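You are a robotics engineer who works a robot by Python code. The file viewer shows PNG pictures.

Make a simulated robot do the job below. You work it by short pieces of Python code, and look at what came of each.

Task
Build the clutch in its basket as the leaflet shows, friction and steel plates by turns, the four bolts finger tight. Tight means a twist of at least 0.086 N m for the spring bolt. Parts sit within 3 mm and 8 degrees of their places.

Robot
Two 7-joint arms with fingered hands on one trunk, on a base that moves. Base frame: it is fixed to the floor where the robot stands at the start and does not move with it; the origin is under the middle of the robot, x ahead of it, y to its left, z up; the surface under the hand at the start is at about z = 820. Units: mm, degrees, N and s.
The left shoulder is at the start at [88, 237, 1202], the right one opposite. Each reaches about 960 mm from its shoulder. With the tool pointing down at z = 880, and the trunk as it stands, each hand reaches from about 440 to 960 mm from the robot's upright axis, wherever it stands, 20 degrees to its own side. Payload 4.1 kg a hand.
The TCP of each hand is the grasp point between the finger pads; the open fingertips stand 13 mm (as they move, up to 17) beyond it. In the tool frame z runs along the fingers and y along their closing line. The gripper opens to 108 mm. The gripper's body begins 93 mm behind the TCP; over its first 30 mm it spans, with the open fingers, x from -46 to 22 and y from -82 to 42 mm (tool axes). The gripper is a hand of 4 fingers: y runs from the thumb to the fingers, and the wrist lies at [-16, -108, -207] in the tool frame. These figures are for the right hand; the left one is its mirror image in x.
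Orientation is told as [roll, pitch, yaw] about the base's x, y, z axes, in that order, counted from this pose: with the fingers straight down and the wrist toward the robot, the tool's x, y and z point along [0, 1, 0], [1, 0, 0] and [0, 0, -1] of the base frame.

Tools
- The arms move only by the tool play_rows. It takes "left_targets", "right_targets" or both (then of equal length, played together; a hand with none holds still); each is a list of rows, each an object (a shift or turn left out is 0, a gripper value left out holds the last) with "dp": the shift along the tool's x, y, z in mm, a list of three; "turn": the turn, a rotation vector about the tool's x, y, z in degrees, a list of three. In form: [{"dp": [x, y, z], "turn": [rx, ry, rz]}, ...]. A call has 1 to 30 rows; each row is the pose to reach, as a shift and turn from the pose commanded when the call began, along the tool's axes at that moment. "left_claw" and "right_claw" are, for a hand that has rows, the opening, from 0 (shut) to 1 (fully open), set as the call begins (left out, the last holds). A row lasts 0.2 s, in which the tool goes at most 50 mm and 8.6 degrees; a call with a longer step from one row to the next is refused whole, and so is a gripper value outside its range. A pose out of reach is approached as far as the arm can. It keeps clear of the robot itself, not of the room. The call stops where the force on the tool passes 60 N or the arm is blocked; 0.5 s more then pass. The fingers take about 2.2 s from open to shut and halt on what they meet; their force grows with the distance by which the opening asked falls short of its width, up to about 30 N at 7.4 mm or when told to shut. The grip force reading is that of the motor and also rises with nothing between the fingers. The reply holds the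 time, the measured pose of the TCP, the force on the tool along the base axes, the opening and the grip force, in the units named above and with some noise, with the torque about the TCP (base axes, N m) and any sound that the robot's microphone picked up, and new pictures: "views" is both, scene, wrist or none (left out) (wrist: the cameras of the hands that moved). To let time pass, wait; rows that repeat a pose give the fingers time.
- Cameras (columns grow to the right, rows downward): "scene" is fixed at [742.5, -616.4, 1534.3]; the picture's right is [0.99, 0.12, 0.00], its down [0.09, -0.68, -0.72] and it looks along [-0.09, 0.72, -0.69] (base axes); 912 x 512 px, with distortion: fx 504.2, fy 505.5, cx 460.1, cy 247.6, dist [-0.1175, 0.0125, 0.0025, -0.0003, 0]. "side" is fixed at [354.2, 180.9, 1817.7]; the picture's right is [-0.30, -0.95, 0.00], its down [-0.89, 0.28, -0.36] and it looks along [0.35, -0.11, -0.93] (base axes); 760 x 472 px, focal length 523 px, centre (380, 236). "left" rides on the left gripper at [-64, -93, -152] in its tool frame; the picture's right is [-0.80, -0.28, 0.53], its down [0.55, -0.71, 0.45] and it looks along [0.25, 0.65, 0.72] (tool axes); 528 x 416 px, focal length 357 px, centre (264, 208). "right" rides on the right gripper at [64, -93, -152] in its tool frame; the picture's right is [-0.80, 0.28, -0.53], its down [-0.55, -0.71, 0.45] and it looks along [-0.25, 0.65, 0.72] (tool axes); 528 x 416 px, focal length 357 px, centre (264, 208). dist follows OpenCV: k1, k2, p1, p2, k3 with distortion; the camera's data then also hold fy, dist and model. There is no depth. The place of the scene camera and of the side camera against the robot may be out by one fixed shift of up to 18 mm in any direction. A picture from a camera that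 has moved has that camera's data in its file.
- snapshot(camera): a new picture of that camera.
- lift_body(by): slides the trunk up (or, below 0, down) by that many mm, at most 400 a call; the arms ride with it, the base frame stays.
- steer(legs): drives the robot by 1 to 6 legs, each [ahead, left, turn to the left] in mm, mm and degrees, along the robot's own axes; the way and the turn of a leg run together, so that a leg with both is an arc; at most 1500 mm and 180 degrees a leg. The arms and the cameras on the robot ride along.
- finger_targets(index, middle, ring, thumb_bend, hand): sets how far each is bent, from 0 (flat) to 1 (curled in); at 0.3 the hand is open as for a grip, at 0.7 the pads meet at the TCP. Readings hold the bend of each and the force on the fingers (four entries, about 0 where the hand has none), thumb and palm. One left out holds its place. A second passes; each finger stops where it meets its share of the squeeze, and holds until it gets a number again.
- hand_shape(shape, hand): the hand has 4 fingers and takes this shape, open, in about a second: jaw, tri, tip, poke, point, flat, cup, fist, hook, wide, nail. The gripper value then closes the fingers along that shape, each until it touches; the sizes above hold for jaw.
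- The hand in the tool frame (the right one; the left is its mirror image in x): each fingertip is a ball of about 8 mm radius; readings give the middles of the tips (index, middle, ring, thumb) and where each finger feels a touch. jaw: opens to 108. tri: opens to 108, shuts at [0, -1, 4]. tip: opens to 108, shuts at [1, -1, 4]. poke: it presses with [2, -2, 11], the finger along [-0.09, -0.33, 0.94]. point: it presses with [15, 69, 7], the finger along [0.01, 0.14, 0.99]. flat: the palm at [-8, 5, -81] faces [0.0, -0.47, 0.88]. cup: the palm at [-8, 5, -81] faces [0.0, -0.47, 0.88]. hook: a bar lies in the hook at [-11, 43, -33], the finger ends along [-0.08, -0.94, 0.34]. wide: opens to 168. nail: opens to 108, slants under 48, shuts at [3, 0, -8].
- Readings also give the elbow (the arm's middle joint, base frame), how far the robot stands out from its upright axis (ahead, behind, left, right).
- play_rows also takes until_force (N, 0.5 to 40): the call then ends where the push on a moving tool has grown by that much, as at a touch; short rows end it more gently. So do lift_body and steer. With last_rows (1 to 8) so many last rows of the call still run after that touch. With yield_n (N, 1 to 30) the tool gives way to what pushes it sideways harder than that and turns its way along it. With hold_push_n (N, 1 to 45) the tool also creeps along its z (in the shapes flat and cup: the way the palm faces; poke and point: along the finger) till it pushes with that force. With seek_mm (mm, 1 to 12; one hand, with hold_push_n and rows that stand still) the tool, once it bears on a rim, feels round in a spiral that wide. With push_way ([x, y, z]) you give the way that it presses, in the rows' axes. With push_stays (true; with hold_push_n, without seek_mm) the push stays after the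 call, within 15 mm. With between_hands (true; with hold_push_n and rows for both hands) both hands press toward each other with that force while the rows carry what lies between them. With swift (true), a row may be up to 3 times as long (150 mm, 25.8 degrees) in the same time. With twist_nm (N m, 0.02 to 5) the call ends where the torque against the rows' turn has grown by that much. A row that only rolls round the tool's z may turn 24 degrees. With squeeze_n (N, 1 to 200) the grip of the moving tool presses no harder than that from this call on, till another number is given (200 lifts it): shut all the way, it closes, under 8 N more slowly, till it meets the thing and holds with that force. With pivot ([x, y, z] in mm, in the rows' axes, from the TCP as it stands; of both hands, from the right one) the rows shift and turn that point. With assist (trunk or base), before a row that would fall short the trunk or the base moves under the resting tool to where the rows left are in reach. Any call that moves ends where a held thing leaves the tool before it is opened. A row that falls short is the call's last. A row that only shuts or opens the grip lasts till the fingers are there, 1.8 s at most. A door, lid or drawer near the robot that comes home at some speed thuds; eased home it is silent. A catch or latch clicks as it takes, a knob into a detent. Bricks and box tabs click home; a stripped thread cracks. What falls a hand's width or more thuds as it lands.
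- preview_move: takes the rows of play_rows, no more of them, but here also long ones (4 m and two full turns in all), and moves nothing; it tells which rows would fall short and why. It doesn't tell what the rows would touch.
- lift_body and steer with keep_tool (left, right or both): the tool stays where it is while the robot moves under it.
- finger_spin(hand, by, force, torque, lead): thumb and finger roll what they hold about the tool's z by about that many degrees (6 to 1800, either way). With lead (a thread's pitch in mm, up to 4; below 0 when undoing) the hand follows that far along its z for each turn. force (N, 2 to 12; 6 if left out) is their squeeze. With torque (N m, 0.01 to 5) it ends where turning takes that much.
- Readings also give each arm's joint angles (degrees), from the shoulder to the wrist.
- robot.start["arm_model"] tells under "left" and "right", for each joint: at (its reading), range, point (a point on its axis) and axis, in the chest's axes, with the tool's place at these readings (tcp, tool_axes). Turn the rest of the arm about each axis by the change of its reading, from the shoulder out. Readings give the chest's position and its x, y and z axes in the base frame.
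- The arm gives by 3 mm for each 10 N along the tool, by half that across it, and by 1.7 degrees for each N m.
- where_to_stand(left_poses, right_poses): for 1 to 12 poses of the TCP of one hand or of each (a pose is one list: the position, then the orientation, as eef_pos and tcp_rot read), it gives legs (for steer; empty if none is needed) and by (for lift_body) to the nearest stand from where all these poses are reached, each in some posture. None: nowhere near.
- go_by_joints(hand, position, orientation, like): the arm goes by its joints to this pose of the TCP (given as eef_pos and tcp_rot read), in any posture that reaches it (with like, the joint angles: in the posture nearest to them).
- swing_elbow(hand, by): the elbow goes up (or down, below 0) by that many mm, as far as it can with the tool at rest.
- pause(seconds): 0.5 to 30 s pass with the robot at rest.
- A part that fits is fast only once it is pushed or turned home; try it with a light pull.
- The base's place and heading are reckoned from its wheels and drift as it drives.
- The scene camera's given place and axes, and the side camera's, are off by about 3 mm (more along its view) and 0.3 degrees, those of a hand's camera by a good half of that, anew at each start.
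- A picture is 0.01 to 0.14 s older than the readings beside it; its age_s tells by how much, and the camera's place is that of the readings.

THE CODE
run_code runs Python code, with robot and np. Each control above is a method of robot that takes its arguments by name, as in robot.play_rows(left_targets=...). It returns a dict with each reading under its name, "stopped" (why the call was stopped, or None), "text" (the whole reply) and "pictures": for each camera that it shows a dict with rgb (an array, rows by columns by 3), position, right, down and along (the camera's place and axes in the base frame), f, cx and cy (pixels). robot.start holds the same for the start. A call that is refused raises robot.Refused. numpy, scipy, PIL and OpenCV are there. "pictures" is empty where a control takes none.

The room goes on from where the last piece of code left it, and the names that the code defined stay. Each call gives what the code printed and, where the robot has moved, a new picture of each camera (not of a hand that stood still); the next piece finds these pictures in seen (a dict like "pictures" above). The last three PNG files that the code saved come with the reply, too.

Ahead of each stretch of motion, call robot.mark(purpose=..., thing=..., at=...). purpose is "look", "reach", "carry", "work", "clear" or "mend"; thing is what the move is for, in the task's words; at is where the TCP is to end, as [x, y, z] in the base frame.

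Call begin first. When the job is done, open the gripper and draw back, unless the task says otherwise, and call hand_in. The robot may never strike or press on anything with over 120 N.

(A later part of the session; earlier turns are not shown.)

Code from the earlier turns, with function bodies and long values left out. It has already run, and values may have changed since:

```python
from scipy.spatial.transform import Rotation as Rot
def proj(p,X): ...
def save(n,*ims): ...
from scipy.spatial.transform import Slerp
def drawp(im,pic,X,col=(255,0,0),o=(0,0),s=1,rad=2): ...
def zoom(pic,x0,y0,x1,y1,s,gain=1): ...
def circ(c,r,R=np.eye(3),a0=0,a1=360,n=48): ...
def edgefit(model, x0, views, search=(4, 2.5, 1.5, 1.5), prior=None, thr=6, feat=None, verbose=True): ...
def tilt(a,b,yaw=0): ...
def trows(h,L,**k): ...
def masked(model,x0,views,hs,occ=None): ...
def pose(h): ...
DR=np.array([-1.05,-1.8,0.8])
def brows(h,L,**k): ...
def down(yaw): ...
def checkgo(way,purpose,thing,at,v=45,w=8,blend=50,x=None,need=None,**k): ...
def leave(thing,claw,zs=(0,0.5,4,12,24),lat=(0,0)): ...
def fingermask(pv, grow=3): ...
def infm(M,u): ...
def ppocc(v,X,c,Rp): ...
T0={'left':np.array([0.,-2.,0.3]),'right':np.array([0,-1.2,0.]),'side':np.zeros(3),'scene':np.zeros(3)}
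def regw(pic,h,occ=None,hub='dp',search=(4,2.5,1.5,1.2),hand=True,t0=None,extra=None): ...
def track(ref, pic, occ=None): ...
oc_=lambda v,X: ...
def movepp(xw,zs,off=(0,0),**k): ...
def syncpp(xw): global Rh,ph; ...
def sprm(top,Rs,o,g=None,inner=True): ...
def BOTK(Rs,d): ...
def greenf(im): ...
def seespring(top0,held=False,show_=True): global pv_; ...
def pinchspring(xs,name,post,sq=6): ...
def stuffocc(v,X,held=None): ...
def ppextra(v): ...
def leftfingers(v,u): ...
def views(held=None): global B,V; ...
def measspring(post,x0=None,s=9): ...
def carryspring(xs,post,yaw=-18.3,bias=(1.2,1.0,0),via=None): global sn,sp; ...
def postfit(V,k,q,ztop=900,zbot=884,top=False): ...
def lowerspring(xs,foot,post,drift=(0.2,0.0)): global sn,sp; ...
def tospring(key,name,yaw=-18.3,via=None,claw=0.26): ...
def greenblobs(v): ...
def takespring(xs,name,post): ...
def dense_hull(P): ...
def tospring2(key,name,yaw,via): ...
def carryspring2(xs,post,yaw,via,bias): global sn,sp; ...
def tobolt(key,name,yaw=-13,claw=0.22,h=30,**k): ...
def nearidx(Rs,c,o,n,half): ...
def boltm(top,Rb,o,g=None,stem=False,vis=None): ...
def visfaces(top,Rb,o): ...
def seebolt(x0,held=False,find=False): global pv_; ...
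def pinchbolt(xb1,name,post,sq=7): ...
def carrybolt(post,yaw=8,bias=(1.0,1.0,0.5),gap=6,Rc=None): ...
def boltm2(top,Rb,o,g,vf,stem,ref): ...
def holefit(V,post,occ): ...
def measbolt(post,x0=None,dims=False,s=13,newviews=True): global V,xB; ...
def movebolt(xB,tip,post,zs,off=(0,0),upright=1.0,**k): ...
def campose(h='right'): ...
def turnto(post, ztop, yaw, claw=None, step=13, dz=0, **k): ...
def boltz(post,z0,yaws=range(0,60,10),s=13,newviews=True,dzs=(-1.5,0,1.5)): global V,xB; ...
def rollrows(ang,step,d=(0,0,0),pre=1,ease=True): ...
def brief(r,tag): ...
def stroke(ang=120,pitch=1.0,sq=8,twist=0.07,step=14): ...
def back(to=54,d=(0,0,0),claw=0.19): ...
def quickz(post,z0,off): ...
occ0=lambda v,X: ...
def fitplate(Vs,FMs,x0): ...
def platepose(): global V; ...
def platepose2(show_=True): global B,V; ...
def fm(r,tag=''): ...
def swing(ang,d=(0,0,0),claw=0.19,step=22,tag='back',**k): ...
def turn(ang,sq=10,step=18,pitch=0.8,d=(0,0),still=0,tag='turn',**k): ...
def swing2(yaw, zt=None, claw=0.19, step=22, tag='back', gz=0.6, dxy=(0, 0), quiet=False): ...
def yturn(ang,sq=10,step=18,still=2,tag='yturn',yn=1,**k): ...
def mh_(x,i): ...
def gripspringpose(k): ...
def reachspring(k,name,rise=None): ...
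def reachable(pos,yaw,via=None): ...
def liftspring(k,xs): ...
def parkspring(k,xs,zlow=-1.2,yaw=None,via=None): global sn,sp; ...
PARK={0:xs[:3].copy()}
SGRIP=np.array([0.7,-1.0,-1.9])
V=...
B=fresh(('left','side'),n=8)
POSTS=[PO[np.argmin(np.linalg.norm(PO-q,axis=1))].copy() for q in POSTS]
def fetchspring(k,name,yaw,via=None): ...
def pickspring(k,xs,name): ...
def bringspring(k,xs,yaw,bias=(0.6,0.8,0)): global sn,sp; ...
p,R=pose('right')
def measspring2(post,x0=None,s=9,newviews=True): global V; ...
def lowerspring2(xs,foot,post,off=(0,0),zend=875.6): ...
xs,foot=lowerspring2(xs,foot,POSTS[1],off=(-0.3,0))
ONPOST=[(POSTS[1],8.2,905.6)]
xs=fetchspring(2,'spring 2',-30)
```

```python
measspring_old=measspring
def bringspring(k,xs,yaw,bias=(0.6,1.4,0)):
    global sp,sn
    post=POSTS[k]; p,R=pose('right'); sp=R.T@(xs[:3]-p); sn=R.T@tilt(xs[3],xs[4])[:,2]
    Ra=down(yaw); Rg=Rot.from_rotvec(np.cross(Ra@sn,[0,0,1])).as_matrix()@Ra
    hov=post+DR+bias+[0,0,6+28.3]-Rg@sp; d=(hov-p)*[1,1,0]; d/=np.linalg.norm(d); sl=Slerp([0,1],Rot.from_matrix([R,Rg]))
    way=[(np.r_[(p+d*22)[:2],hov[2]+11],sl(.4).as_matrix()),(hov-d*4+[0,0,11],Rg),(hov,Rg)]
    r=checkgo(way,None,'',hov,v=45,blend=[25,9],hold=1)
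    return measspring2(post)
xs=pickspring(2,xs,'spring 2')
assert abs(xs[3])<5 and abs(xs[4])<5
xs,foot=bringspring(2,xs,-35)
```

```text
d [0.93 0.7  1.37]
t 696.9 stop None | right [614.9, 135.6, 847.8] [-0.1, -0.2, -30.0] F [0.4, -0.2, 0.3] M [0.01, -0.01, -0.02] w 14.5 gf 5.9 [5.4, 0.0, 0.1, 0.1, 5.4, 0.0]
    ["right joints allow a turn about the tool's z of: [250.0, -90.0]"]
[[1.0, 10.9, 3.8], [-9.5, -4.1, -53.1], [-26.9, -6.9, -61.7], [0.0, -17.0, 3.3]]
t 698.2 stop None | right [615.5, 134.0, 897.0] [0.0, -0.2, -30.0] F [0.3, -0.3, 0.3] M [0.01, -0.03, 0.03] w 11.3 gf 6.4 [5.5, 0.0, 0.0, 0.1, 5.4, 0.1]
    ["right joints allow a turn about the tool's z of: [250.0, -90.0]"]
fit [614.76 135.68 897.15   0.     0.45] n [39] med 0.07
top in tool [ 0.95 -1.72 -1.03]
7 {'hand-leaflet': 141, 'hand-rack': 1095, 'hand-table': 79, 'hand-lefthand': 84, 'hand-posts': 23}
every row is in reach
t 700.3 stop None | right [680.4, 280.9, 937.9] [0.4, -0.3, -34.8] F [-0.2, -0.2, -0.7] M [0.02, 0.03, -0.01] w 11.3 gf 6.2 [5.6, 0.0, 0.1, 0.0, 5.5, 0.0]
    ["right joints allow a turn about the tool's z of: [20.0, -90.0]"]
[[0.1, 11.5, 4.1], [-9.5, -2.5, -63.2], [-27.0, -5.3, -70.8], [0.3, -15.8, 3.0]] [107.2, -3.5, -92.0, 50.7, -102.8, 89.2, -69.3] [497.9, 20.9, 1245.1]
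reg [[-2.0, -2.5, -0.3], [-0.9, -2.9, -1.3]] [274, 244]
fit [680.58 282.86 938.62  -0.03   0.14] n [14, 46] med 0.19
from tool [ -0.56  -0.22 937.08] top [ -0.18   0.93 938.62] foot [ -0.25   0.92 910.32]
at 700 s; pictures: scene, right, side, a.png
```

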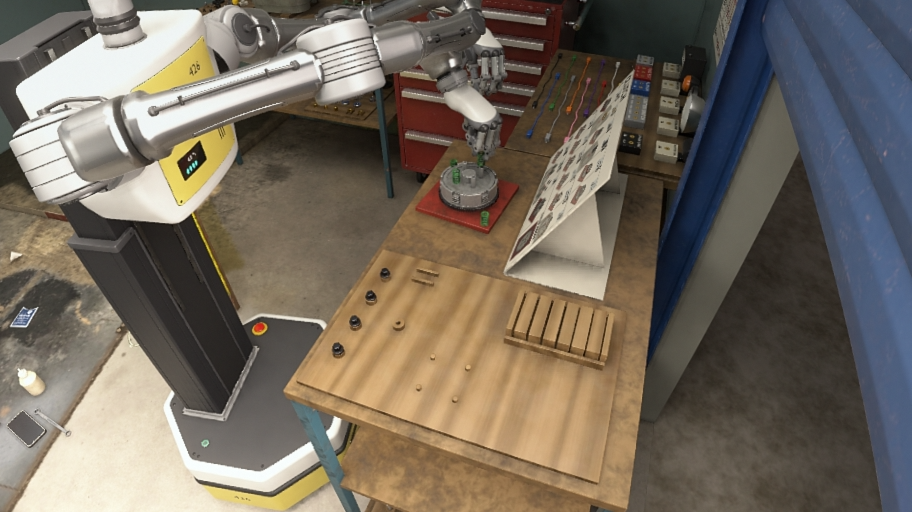

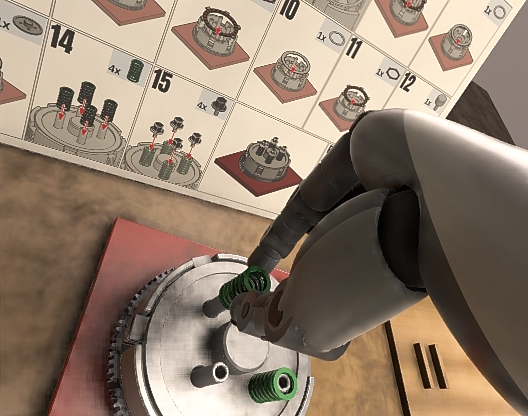

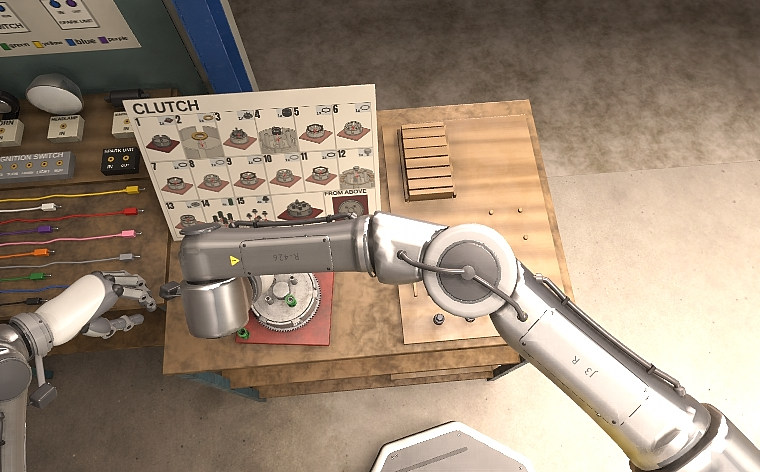

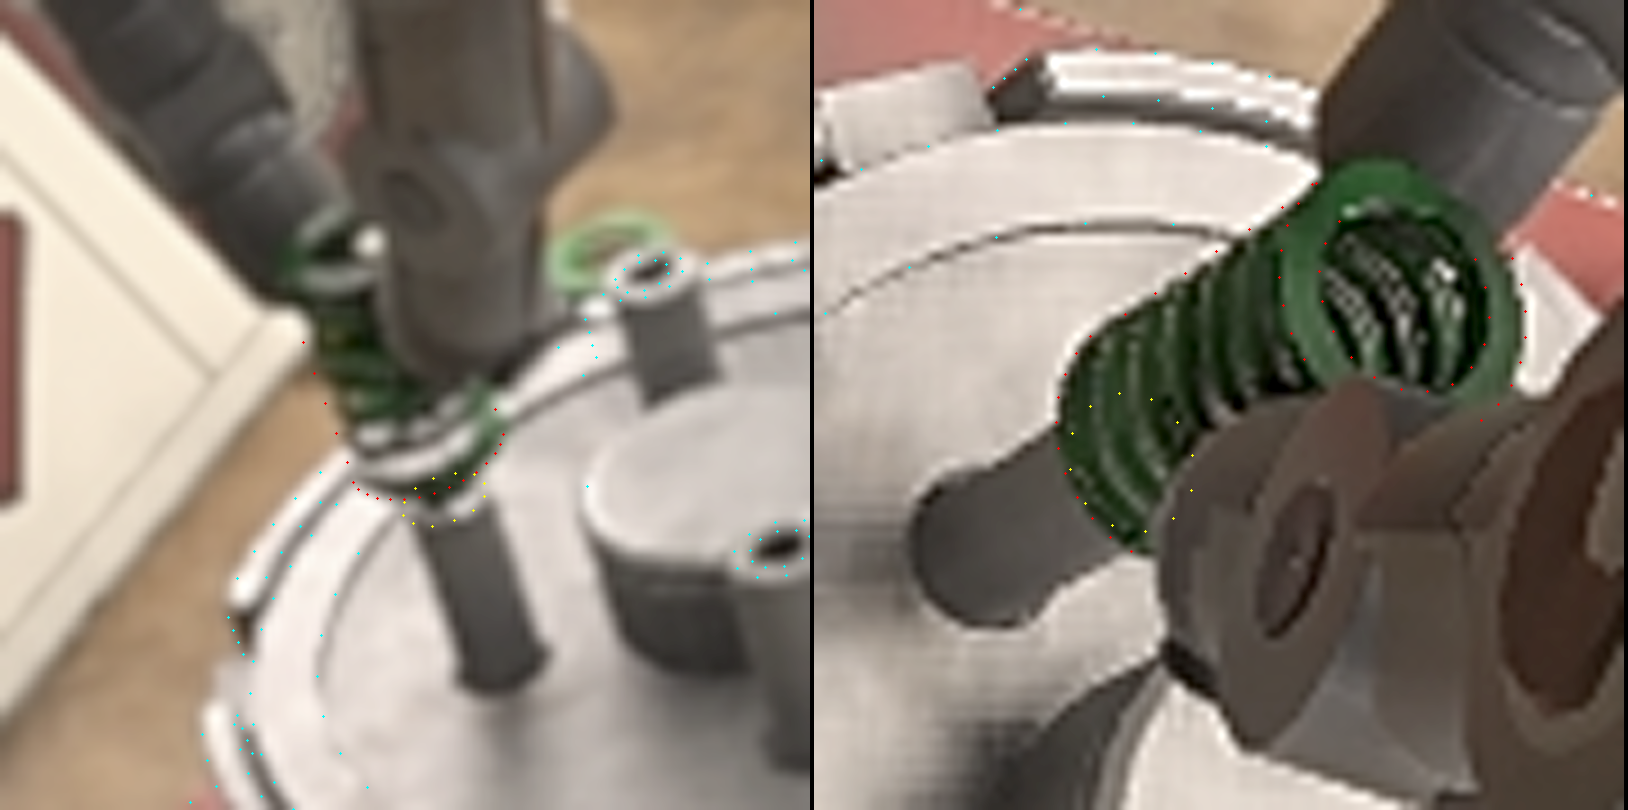

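```python
xs,foot=lowerspring2(xs,foot,POSTS[2],off=(-0.1,0.25),zend=876)
```

```text
t 703.1 stop stopped in row 11 (right hand): the force on the tool changed by as much as was asked; the commanded pose now lies on the row's line, as far along as the tool got | right [681.7, 280.5, 905.0] [0.5, -0.5, -34.8] F [-0.1, -1.0, 1.4] M [-0.02, -0.04, -0.04] w 12.9 gf 6.4 [5.3, 0.0, 0.0, 0.1, 5.2, 0.0]
    ["right joints allow a turn about the tool's z of: [20.0, -90.0]", "stopped in row 11 (right hand): the force on the tool changed by as much as was asked; the commanded pose now lies on the row's line, as far along as the tool got"]
moved [  0.59  -0.51 -33.11]
reg [[-2.0, -2.4, -0.1], [-0.3, -3.3, -0.7]] [223, 227]
fit [680.21 283.2  907.9   -0.74   0.48] n [12, 43] med 0.21
from tool [  0.6   -1.14 904.53] top [ -0.56   1.27 907.9 ] foot [ -0.8   0.9 879.6]
at 703 s; pictures: scene, right, side, a.png
```

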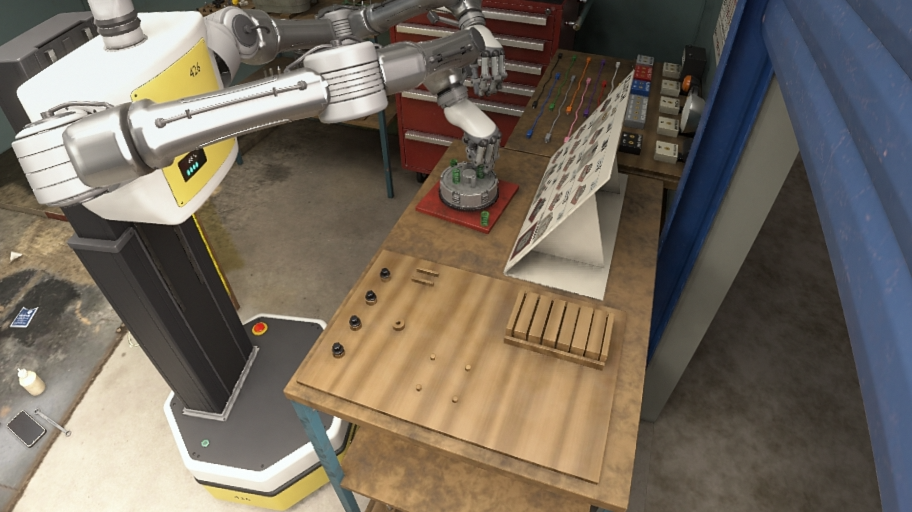

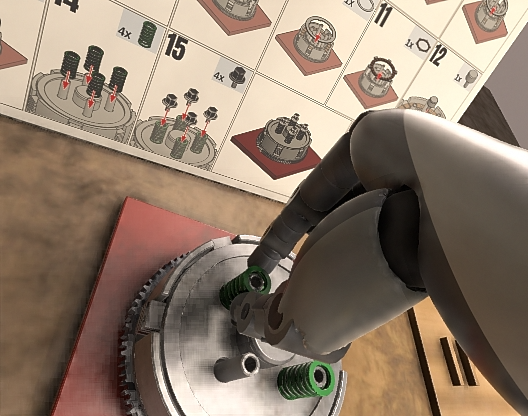

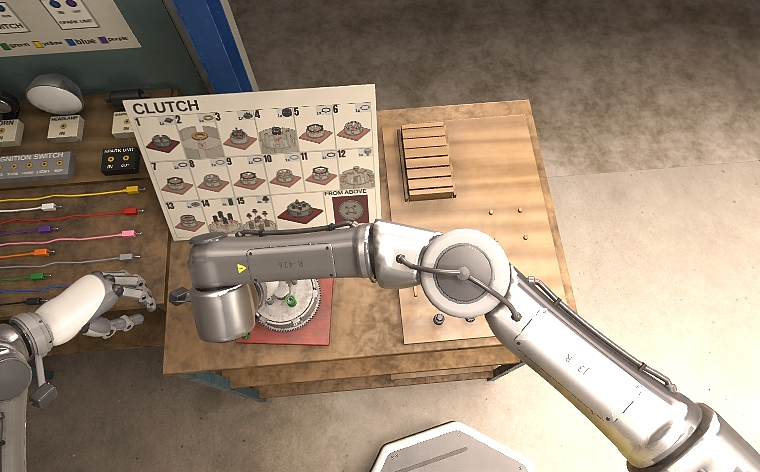

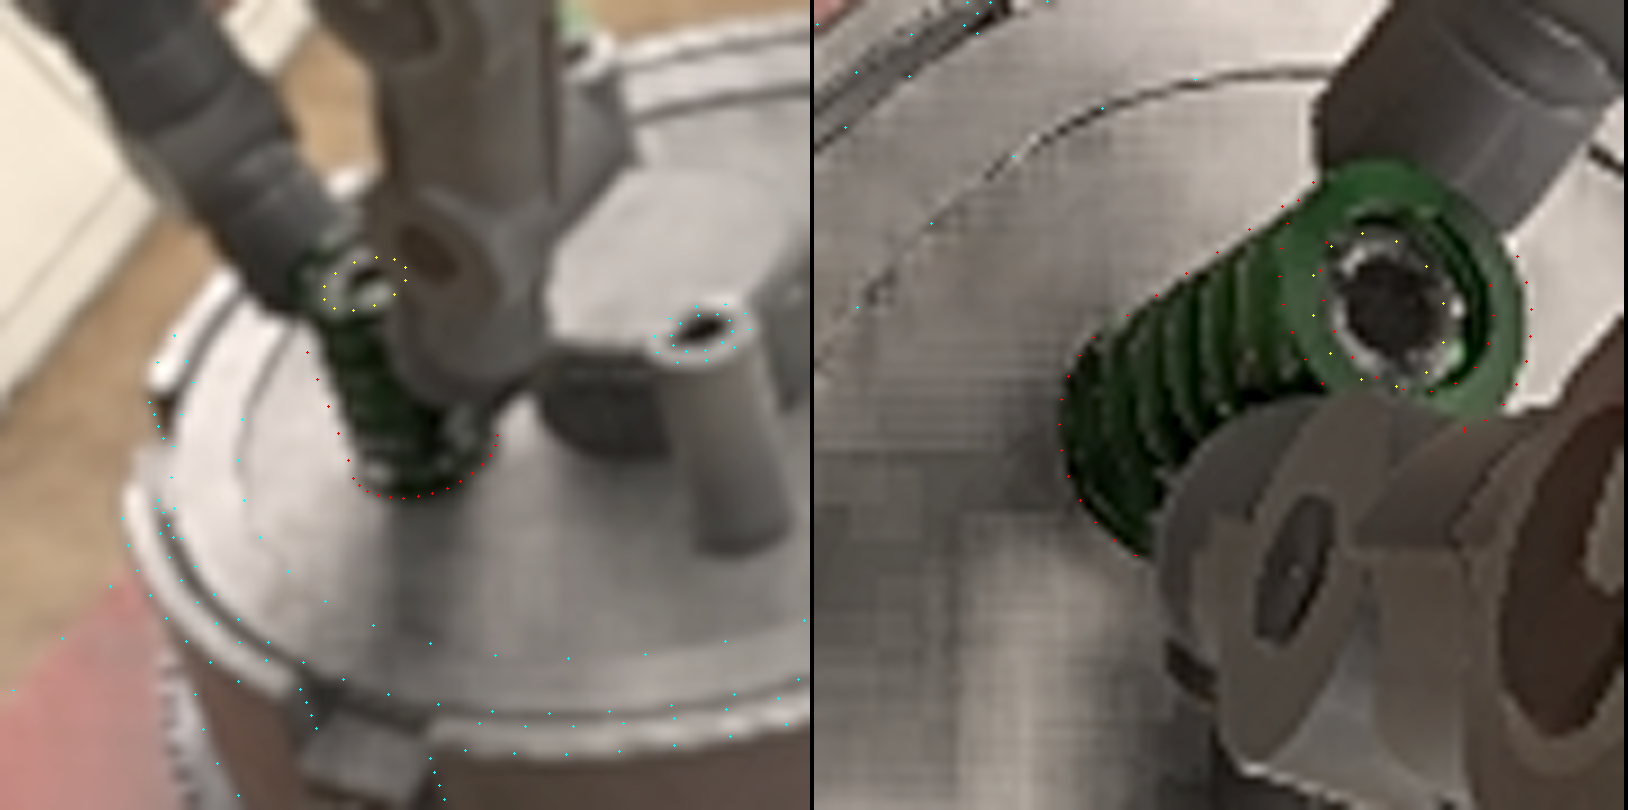

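```python
r=leave('spring 2',0.21,zs=(0,0.5,5,15))
ONPOST.append((POSTS[2],8.2,905.6))
xs=fetchspring(3,'spring 3',12)
```

```text
t 705.2 stop None | right [682.2, 279.8, 920.4] [0.5, -0.5, -34.8] F [0.9, -0.4, 0.2] M [-0.02, 0.0, -0.02] w 21.1 gf 0.0 [0.0, 0.0, 0.0, 0.1, 0.0, 0.0]
    ["right joints allow a turn about the tool's z of: [20.0, -90.0]"]
10 {'hand-leaflet': 137, 'hand-rack': 1099, 'hand-table': 31, 'hand-lefthand': 49, 'hand-posts': 12}
every row is in reach
t 707.7 stop None | right [606.6, 359.3, 862.0] [-0.2, 0.2, 12.1] F [-0.5, -0.1, -0.4] M [-0.02, 0.0, -0.02] w 25.7 gf 0.0 [0.1, 0.1, 0.0, 0.0, 0.0, 0.0]
    ["right joints allow a turn about the tool's z of: [30.0, -50.0]"]
[[-0.4, 20.6, 5.3], [-8.7, -4.8, -51.4], [-26.5, -8.1, -60.7], [-1.0, -22.9, 3.0]] [101.9, -4.7, -91.7, 65.2, -115.8, 66.4, -91.0] [499.3, 16.3, 1206.9]
fit [610.1  358.15 861.75   0.01  -0.01] n [67] med 0.28
top in tool [-1.47  3.05 -0.33]
at 708 s; pictures: scene, right, side, a.png
```

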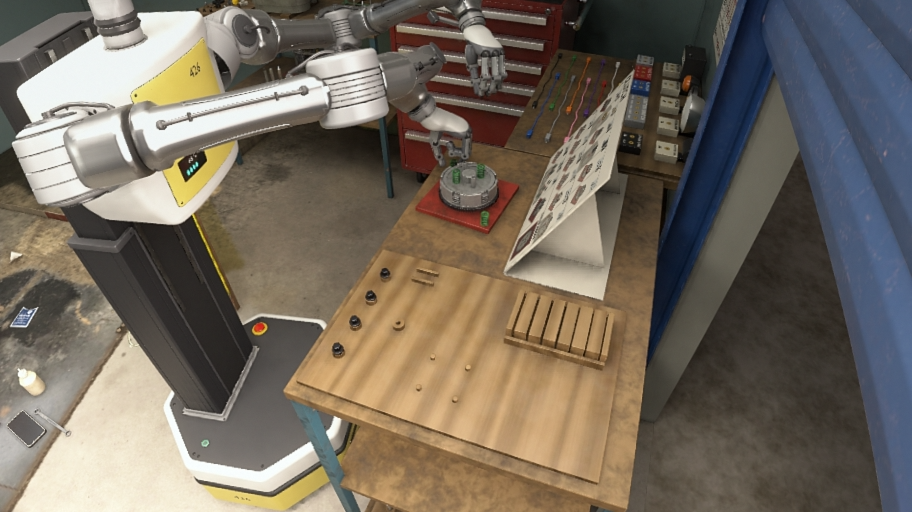

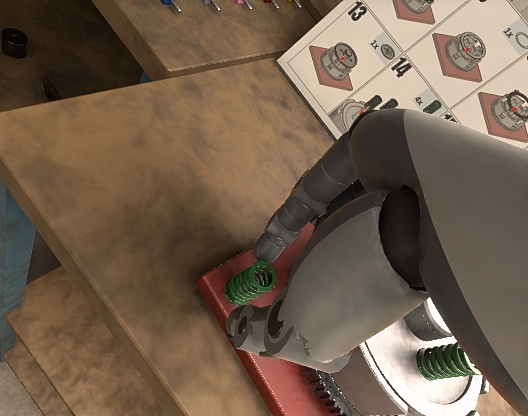

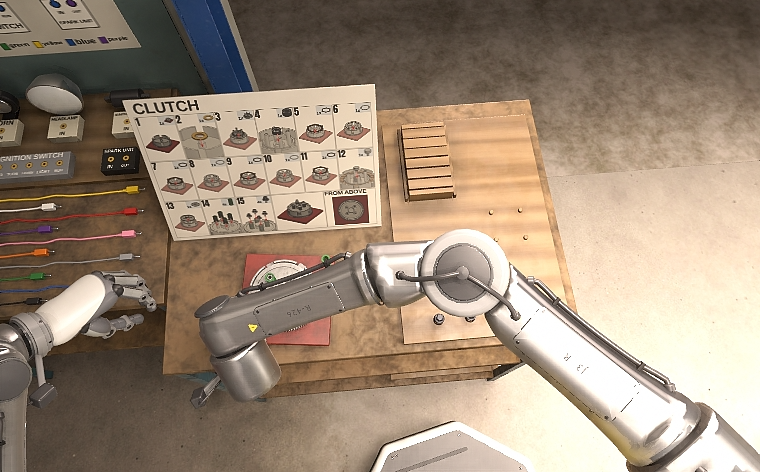

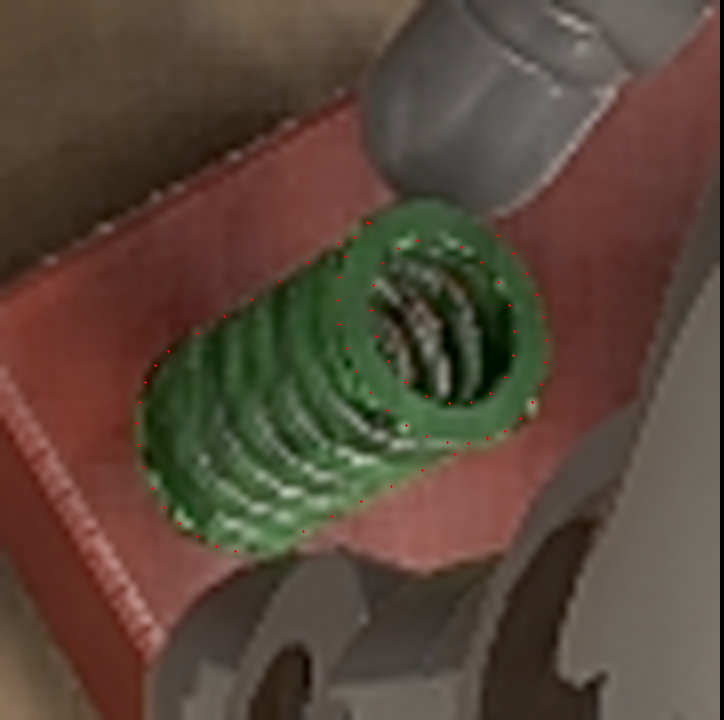

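```python
p,R=pose('right'); d=R.T@(xs[:3]-p)-SGRIP; r=trows('right',[d*.8]); xs=seespring(xs[:3])
xs=pickspring(3,xs,'spring 3')
assert abs(xs[3])<5 and abs(xs[4])<5
xs,foot=bringspring(3,xs,12,bias=(0.6,0.8,0))
```

```text
t 708.4 stop None | right [612.2, 358.6, 858.8] [-0.2, 0.2, 12.1] F [0.3, -0.2, -0.1] M [0.02, -0.03, 0.0] w 25.7 gf 0.0 [0.1, 0.0, 0.1, 0.0, 0.1, 0.0]
    ["right joints allow a turn about the tool's z of: [30.0, -50.0]"]
fit [609.82 358.97 861.94  -0.01  -0.01] n [69] med 0.17
top in tool [ 1.32 -0.77 -2.82]
d [ 0.62  0.23 -0.72]
t 710.1 stop None | right [612.3, 359.7, 861.8] [-0.2, 0.1, 12.1] F [-0.5, -0.7, -0.4] M [0.01, -0.01, -0.02] w 12.2 gf 5.9 [6.2, 0.1, 0.0, 0.1, 6.2, 0.0]
    ["right joints allow a turn about the tool's z of: [30.0, -50.0]"]
[[0.8, 12.4, 4.1], [-9.2, -2.5, -58.5], [-27.8, -7.0, -67.7], [0.1, -16.5, 3.0]]
t 711.6 stop None | right [610.3, 360.0, 912.6] [-0.2, 0.1, 12.1] F [-0.4, 0.7, -0.7] M [0.01, 0.0, -0.02] w 12.6 gf 6.1 [6.0, 0.1, 0.0, 0.0, 6.0, 0.0]
    ["right joints allow a turn about the tool's z of: [40.0, -50.0]"]
fit [608.67 360.06 915.49  -0.81   1.86] n [48] med 0.11
top in tool [ 0.84 -1.75 -2.78]
4 {'hand-leaflet': 176, 'hand-rack': 1150, 'hand-table': 96, 'hand-lefthand': 58, 'hand-posts': 22}
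every row is in reach
t 713.0 stop None | right [644.6, 290.7, 934.1] [0.2, -1.9, 11.7] F [-0.6, -0.2, 0.2] M [0.02, 0.01, 0.01] w 12.6 gf 5.6 [5.9, 0.0, 0.0, 0.0, 6.1, 0.0]
    ["right joints allow a turn about the tool's z of: [80.0, -50.0]"]
[[0.8, 12.4, 4.1], [-9.6, -1.9, -63.5], [-27.1, -5.4, -69.4], [0.1, -16.5, 3.0]] [102.7, 9.7, -86.2, 78.5, -117.3, 70.6, -93.2] [530.2, -65.5, 1247.3]
reg [[-2.0, -2.6, -0.5], [-0.6, -1.8, 1.0]] [219, 224]
fit [643.44 290.81 934.84   0.25   0.53] n [41, 48] med 0.29
from tool [  0.05  -3.04 936.41] top [  0.52  -3.22 934.84] foot [  0.26  -3.1  906.54]
at 713 s; pictures: scene, right, side, a.png
```

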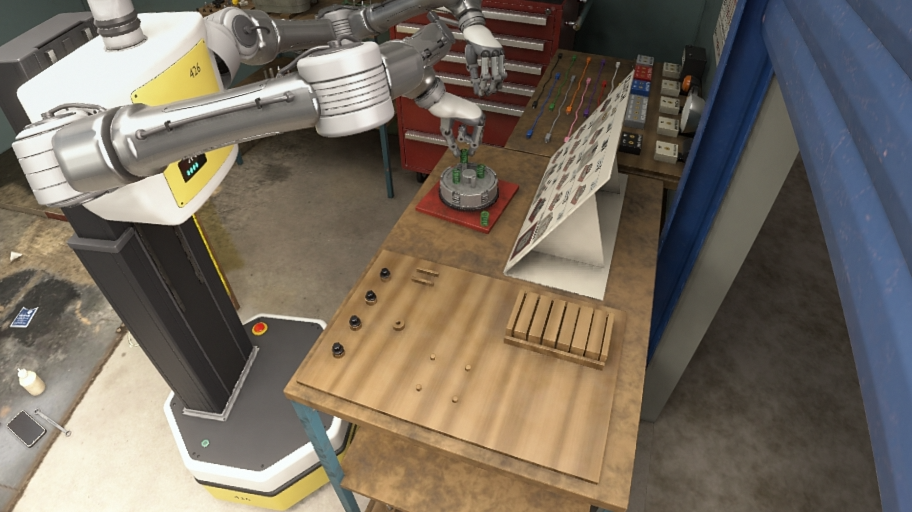

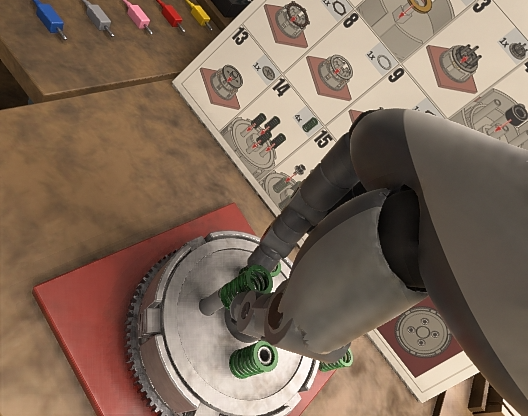

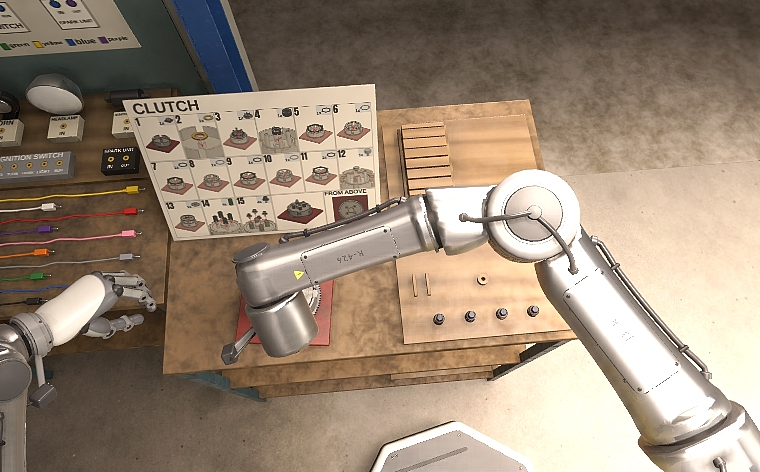

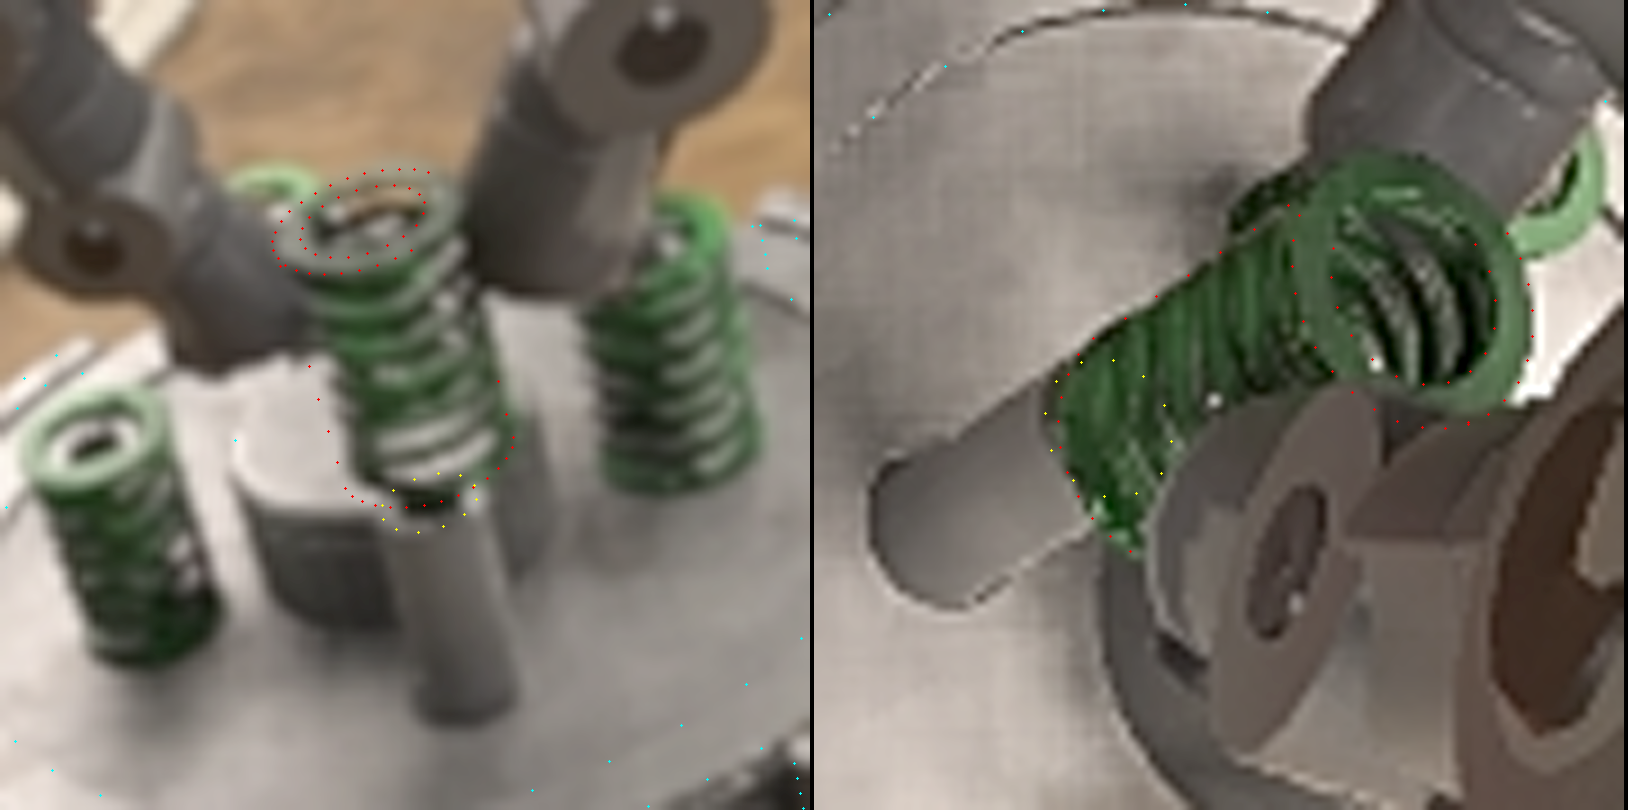

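```python
dd=(POSTS[3]-foot)[:2]+[-0.2,-0.2]; r=brows('right',[[dd[0]*.7,dd[1]*.7,-0.3],[dd[0],dd[1],-0.8]]); xs,foot=measspring2(POSTS[3])
```

```text
t 713.6 stop None | right [645.1, 294.0, 932.2] [0.2, -1.9, 11.7] F [-0.6, 0.0, -0.8] M [0.0, 0.0, 0.0] w 12.6 gf 5.6 [6.0, 0.0, 0.1, 0.1, 6.0, 0.0]
    ["right joints allow a turn about the tool's z of: [70.0, -50.0]"]
reg [[-1.9, -2.6, -0.4], [-1.1, -1.7, 0.3]] [212, 223]
fit [644.02 294.28 933.09  -0.03   0.28] n [48, 51] med 0.24
from tool [  0.41   0.46 934.02] top [  1.11   0.25 933.09] foot [  0.97   0.24 904.79]
at 714 s; pictures: scene, right, side, a.png
```

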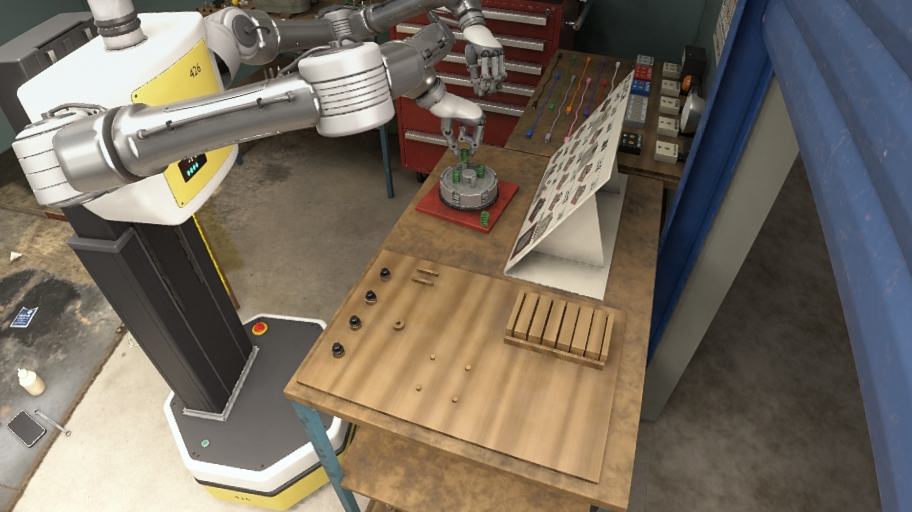

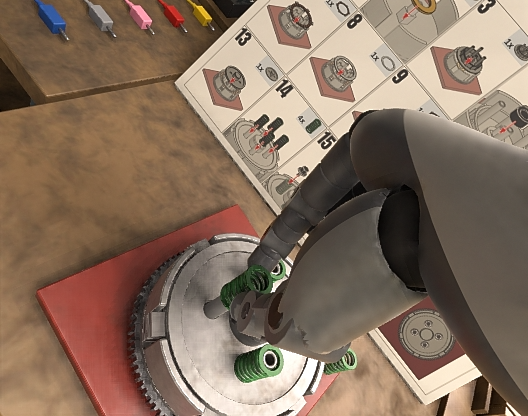

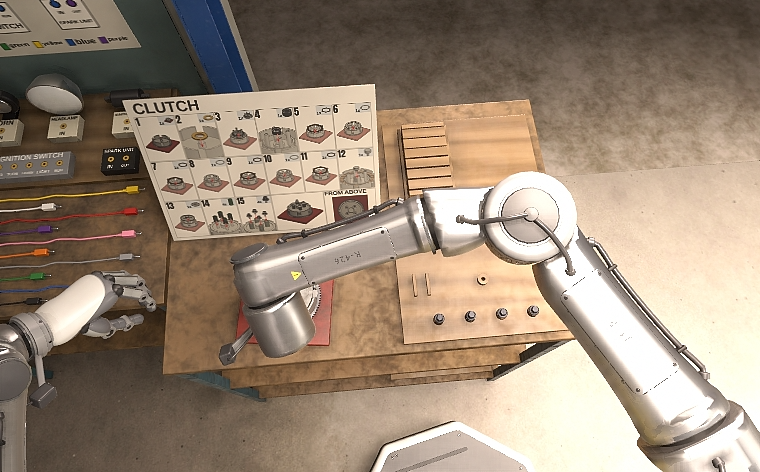

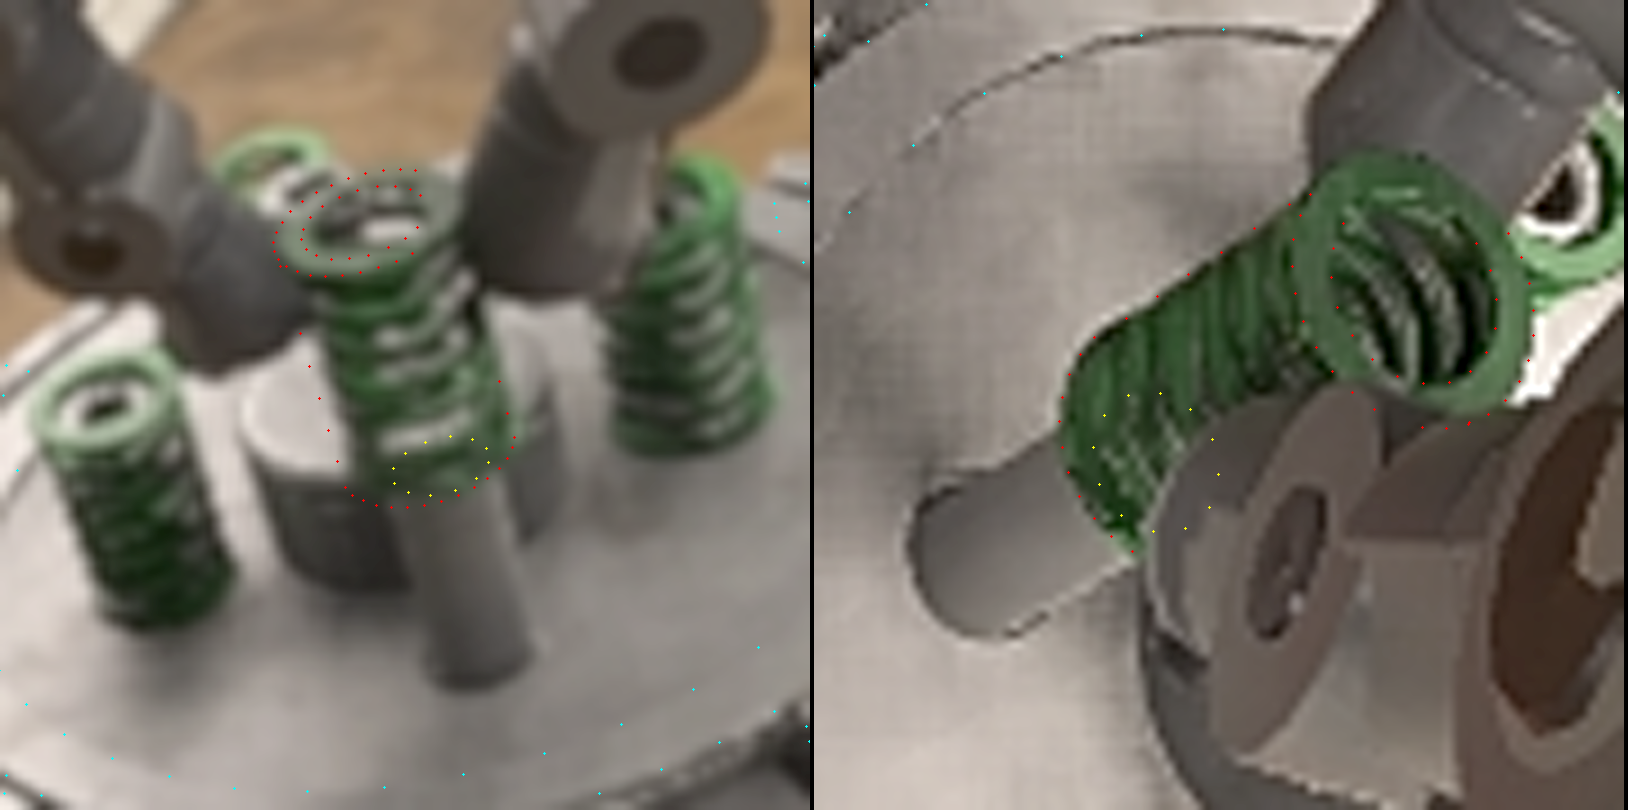

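```python
def lowerspring2(xs,foot,post,off=(0,0),zend=875.6):
    p,R=pose('right'); top=xs[:3]; d1=(post-foot)[:2]+off; d2=(post-top)[:2]+off; L=[]
    for z_ in ((foot[2]-1.2,904.5) if foot[2]>906.5 else (foot[2]-0.3,foot[2]-1.2))+(902,898,893,888,883.5,880,878,876.7,zend):
        f=np.clip((902-z_)/24,0,1); dd=d1*(1-f)+d2*f; L.append([dd[0],dd[1],z_-foot[2]])
    r=brows('right',L,until_force=2.2); p2,R2=pose('right'); print('moved',(p2-p).round(2))
    return measspring2(post)
xs,foot=lowerspring2(xs,foot,POSTS[3],off=(0,0),zend=875.4)
```

```text
t 716.1 stop None | right [644.9, 294.3, 904.2] [0.2, -1.9, 11.7] F [0.5, -0.4, 0.9] M [-0.01, -0.03, 0.0] w 12.7 gf 5.9 [6.2, 0.0, 0.0, 0.0, 6.2, 0.0]
    ["right joints allow a turn about the tool's z of: [70.0, -50.0]"]
moved [ -1.06   0.13 -27.31]
reg [[-1.8, -2.7, -0.5], [-0.2, -1.7, -1.4]] [177, 206]
fit [643.31 294.34 904.86  -0.05   0.26] n [41, 47] med 0.23
from tool [  0.26   0.58 904.98] top [  0.4    0.32 904.86] foot [  0.27   0.29 876.56]
at 716 s; pictures: scene, right, side, a.png
```

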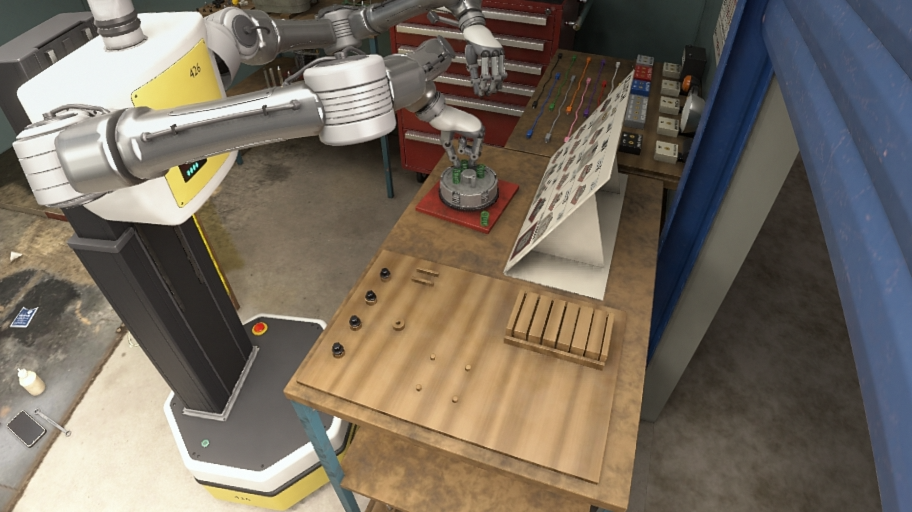

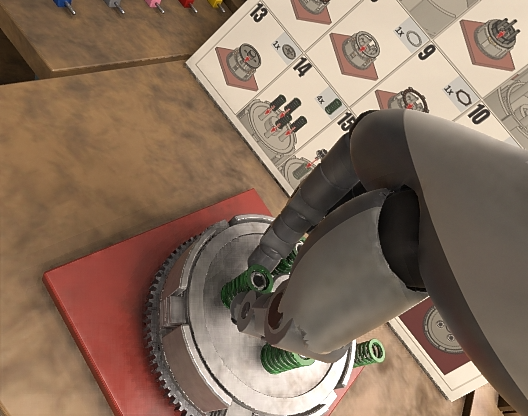

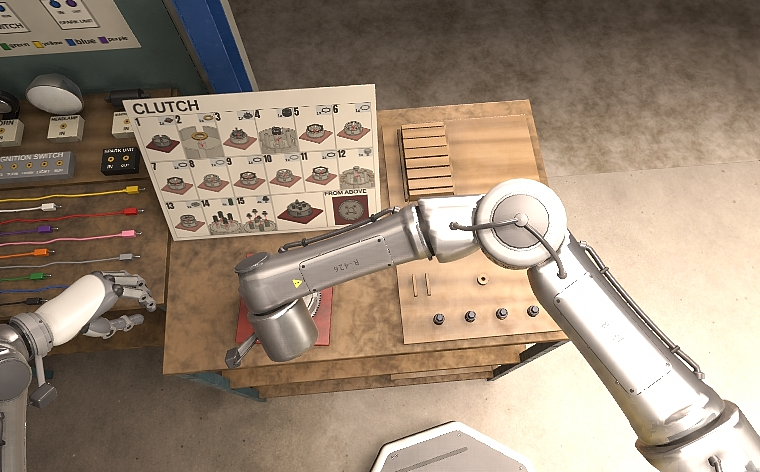

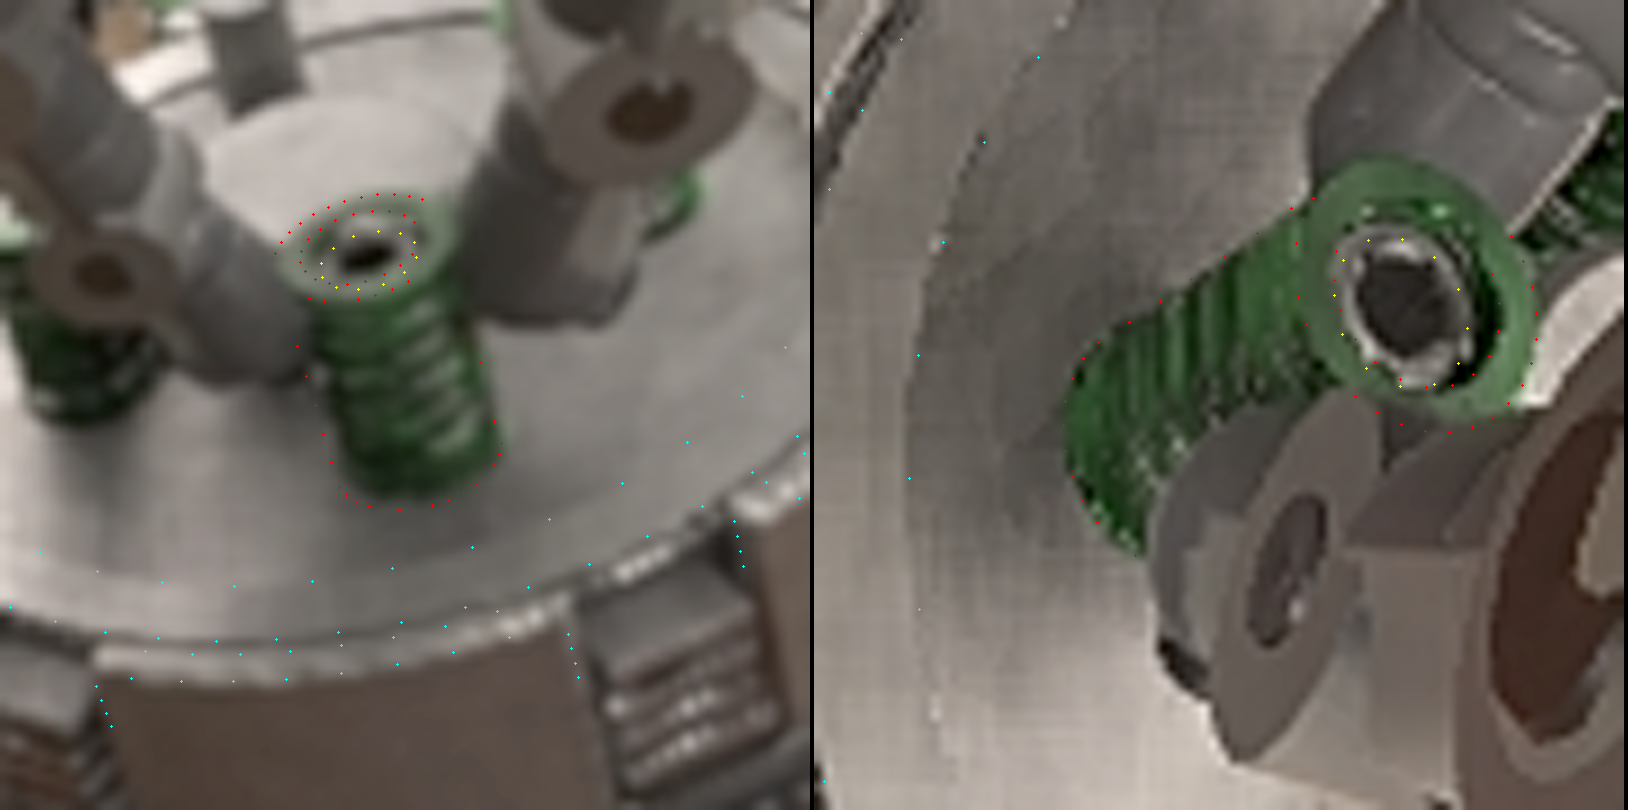

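```python
r=leave('spring 3',0.21,zs=(0,0.5,5,15))
ONPOST.append((POSTS[3],8.2,905.6))
def fetchspring(k,name,yaw,via=None):
    Rg=down(yaw); pg=PARK[k]-Rg@SGRIP; p,R=pose('right'); sl=Slerp([0,1],Rot.from_matrix([R,Rg])); d=(pg-p)*[1,1,0]; D=np.linalg.norm(d); d/=D
    way=[(np.r_[(p+d*12)[:2],max(934,p[2]+4)],sl(.15).as_matrix()),(np.r_[(pg-d*8)[:2],928],Rg),(pg+[0,0,22],Rg),(pg+[0,0,1],Rg)]
    r=checkgo(way,'reach',name,pg,blend=[12,30,8],claw=0.30,ease=2.5)
    return seespring(PARK[k])
xs=fetchspring(0,'spring 4',12)
```

```text
t 718.1 stop None | right [644.8, 294.3, 920.1] [0.1, -1.9, 11.8] F [0.1, 0.8, -0.1] M [-0.02, 0.01, 0.02] w 22.3 gf 0.0 [0.0, 0.0, 0.0, 0.0, 0.1, 0.1]
    ["right joints allow a turn about the tool's z of: [70.0, -50.0]"]
6 {'hand-leaflet': 69, 'hand-rack': 1107, 'hand-table': 32, 'hand-lefthand': 128, 'hand-posts': 18}
every row is in reach
t 720.1 stop None | right [699.0, 175.7, 861.1] [0.1, 0.2, 12.2] F [0.5, 0.3, 0.0] M [0.01, -0.02, -0.01] w 31.0 gf 0.1 [0.0, 0.0, 0.0, 0.0, 0.1, 0.0]
    ["right joints allow a turn about the tool's z of: [110.0, -40.0]"]
[[-0.2, 24.8, 5.2], [-9.2, -4.4, -51.2], [-27.7, -8.2, -60.0], [-2.3, -24.7, 2.4]] [93.3, 22.2, -91.5, 83.9, -121.9, 61.4, -98.0] [549.9, -168.6, 1208.0]
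fit [697.97 175.58 863.66  -0.    -0.01] n [77] med 0.18
top in tool [ 0.46 -0.75 -2.25]
at 720 s; pictures: scene, right, side, a.png
```

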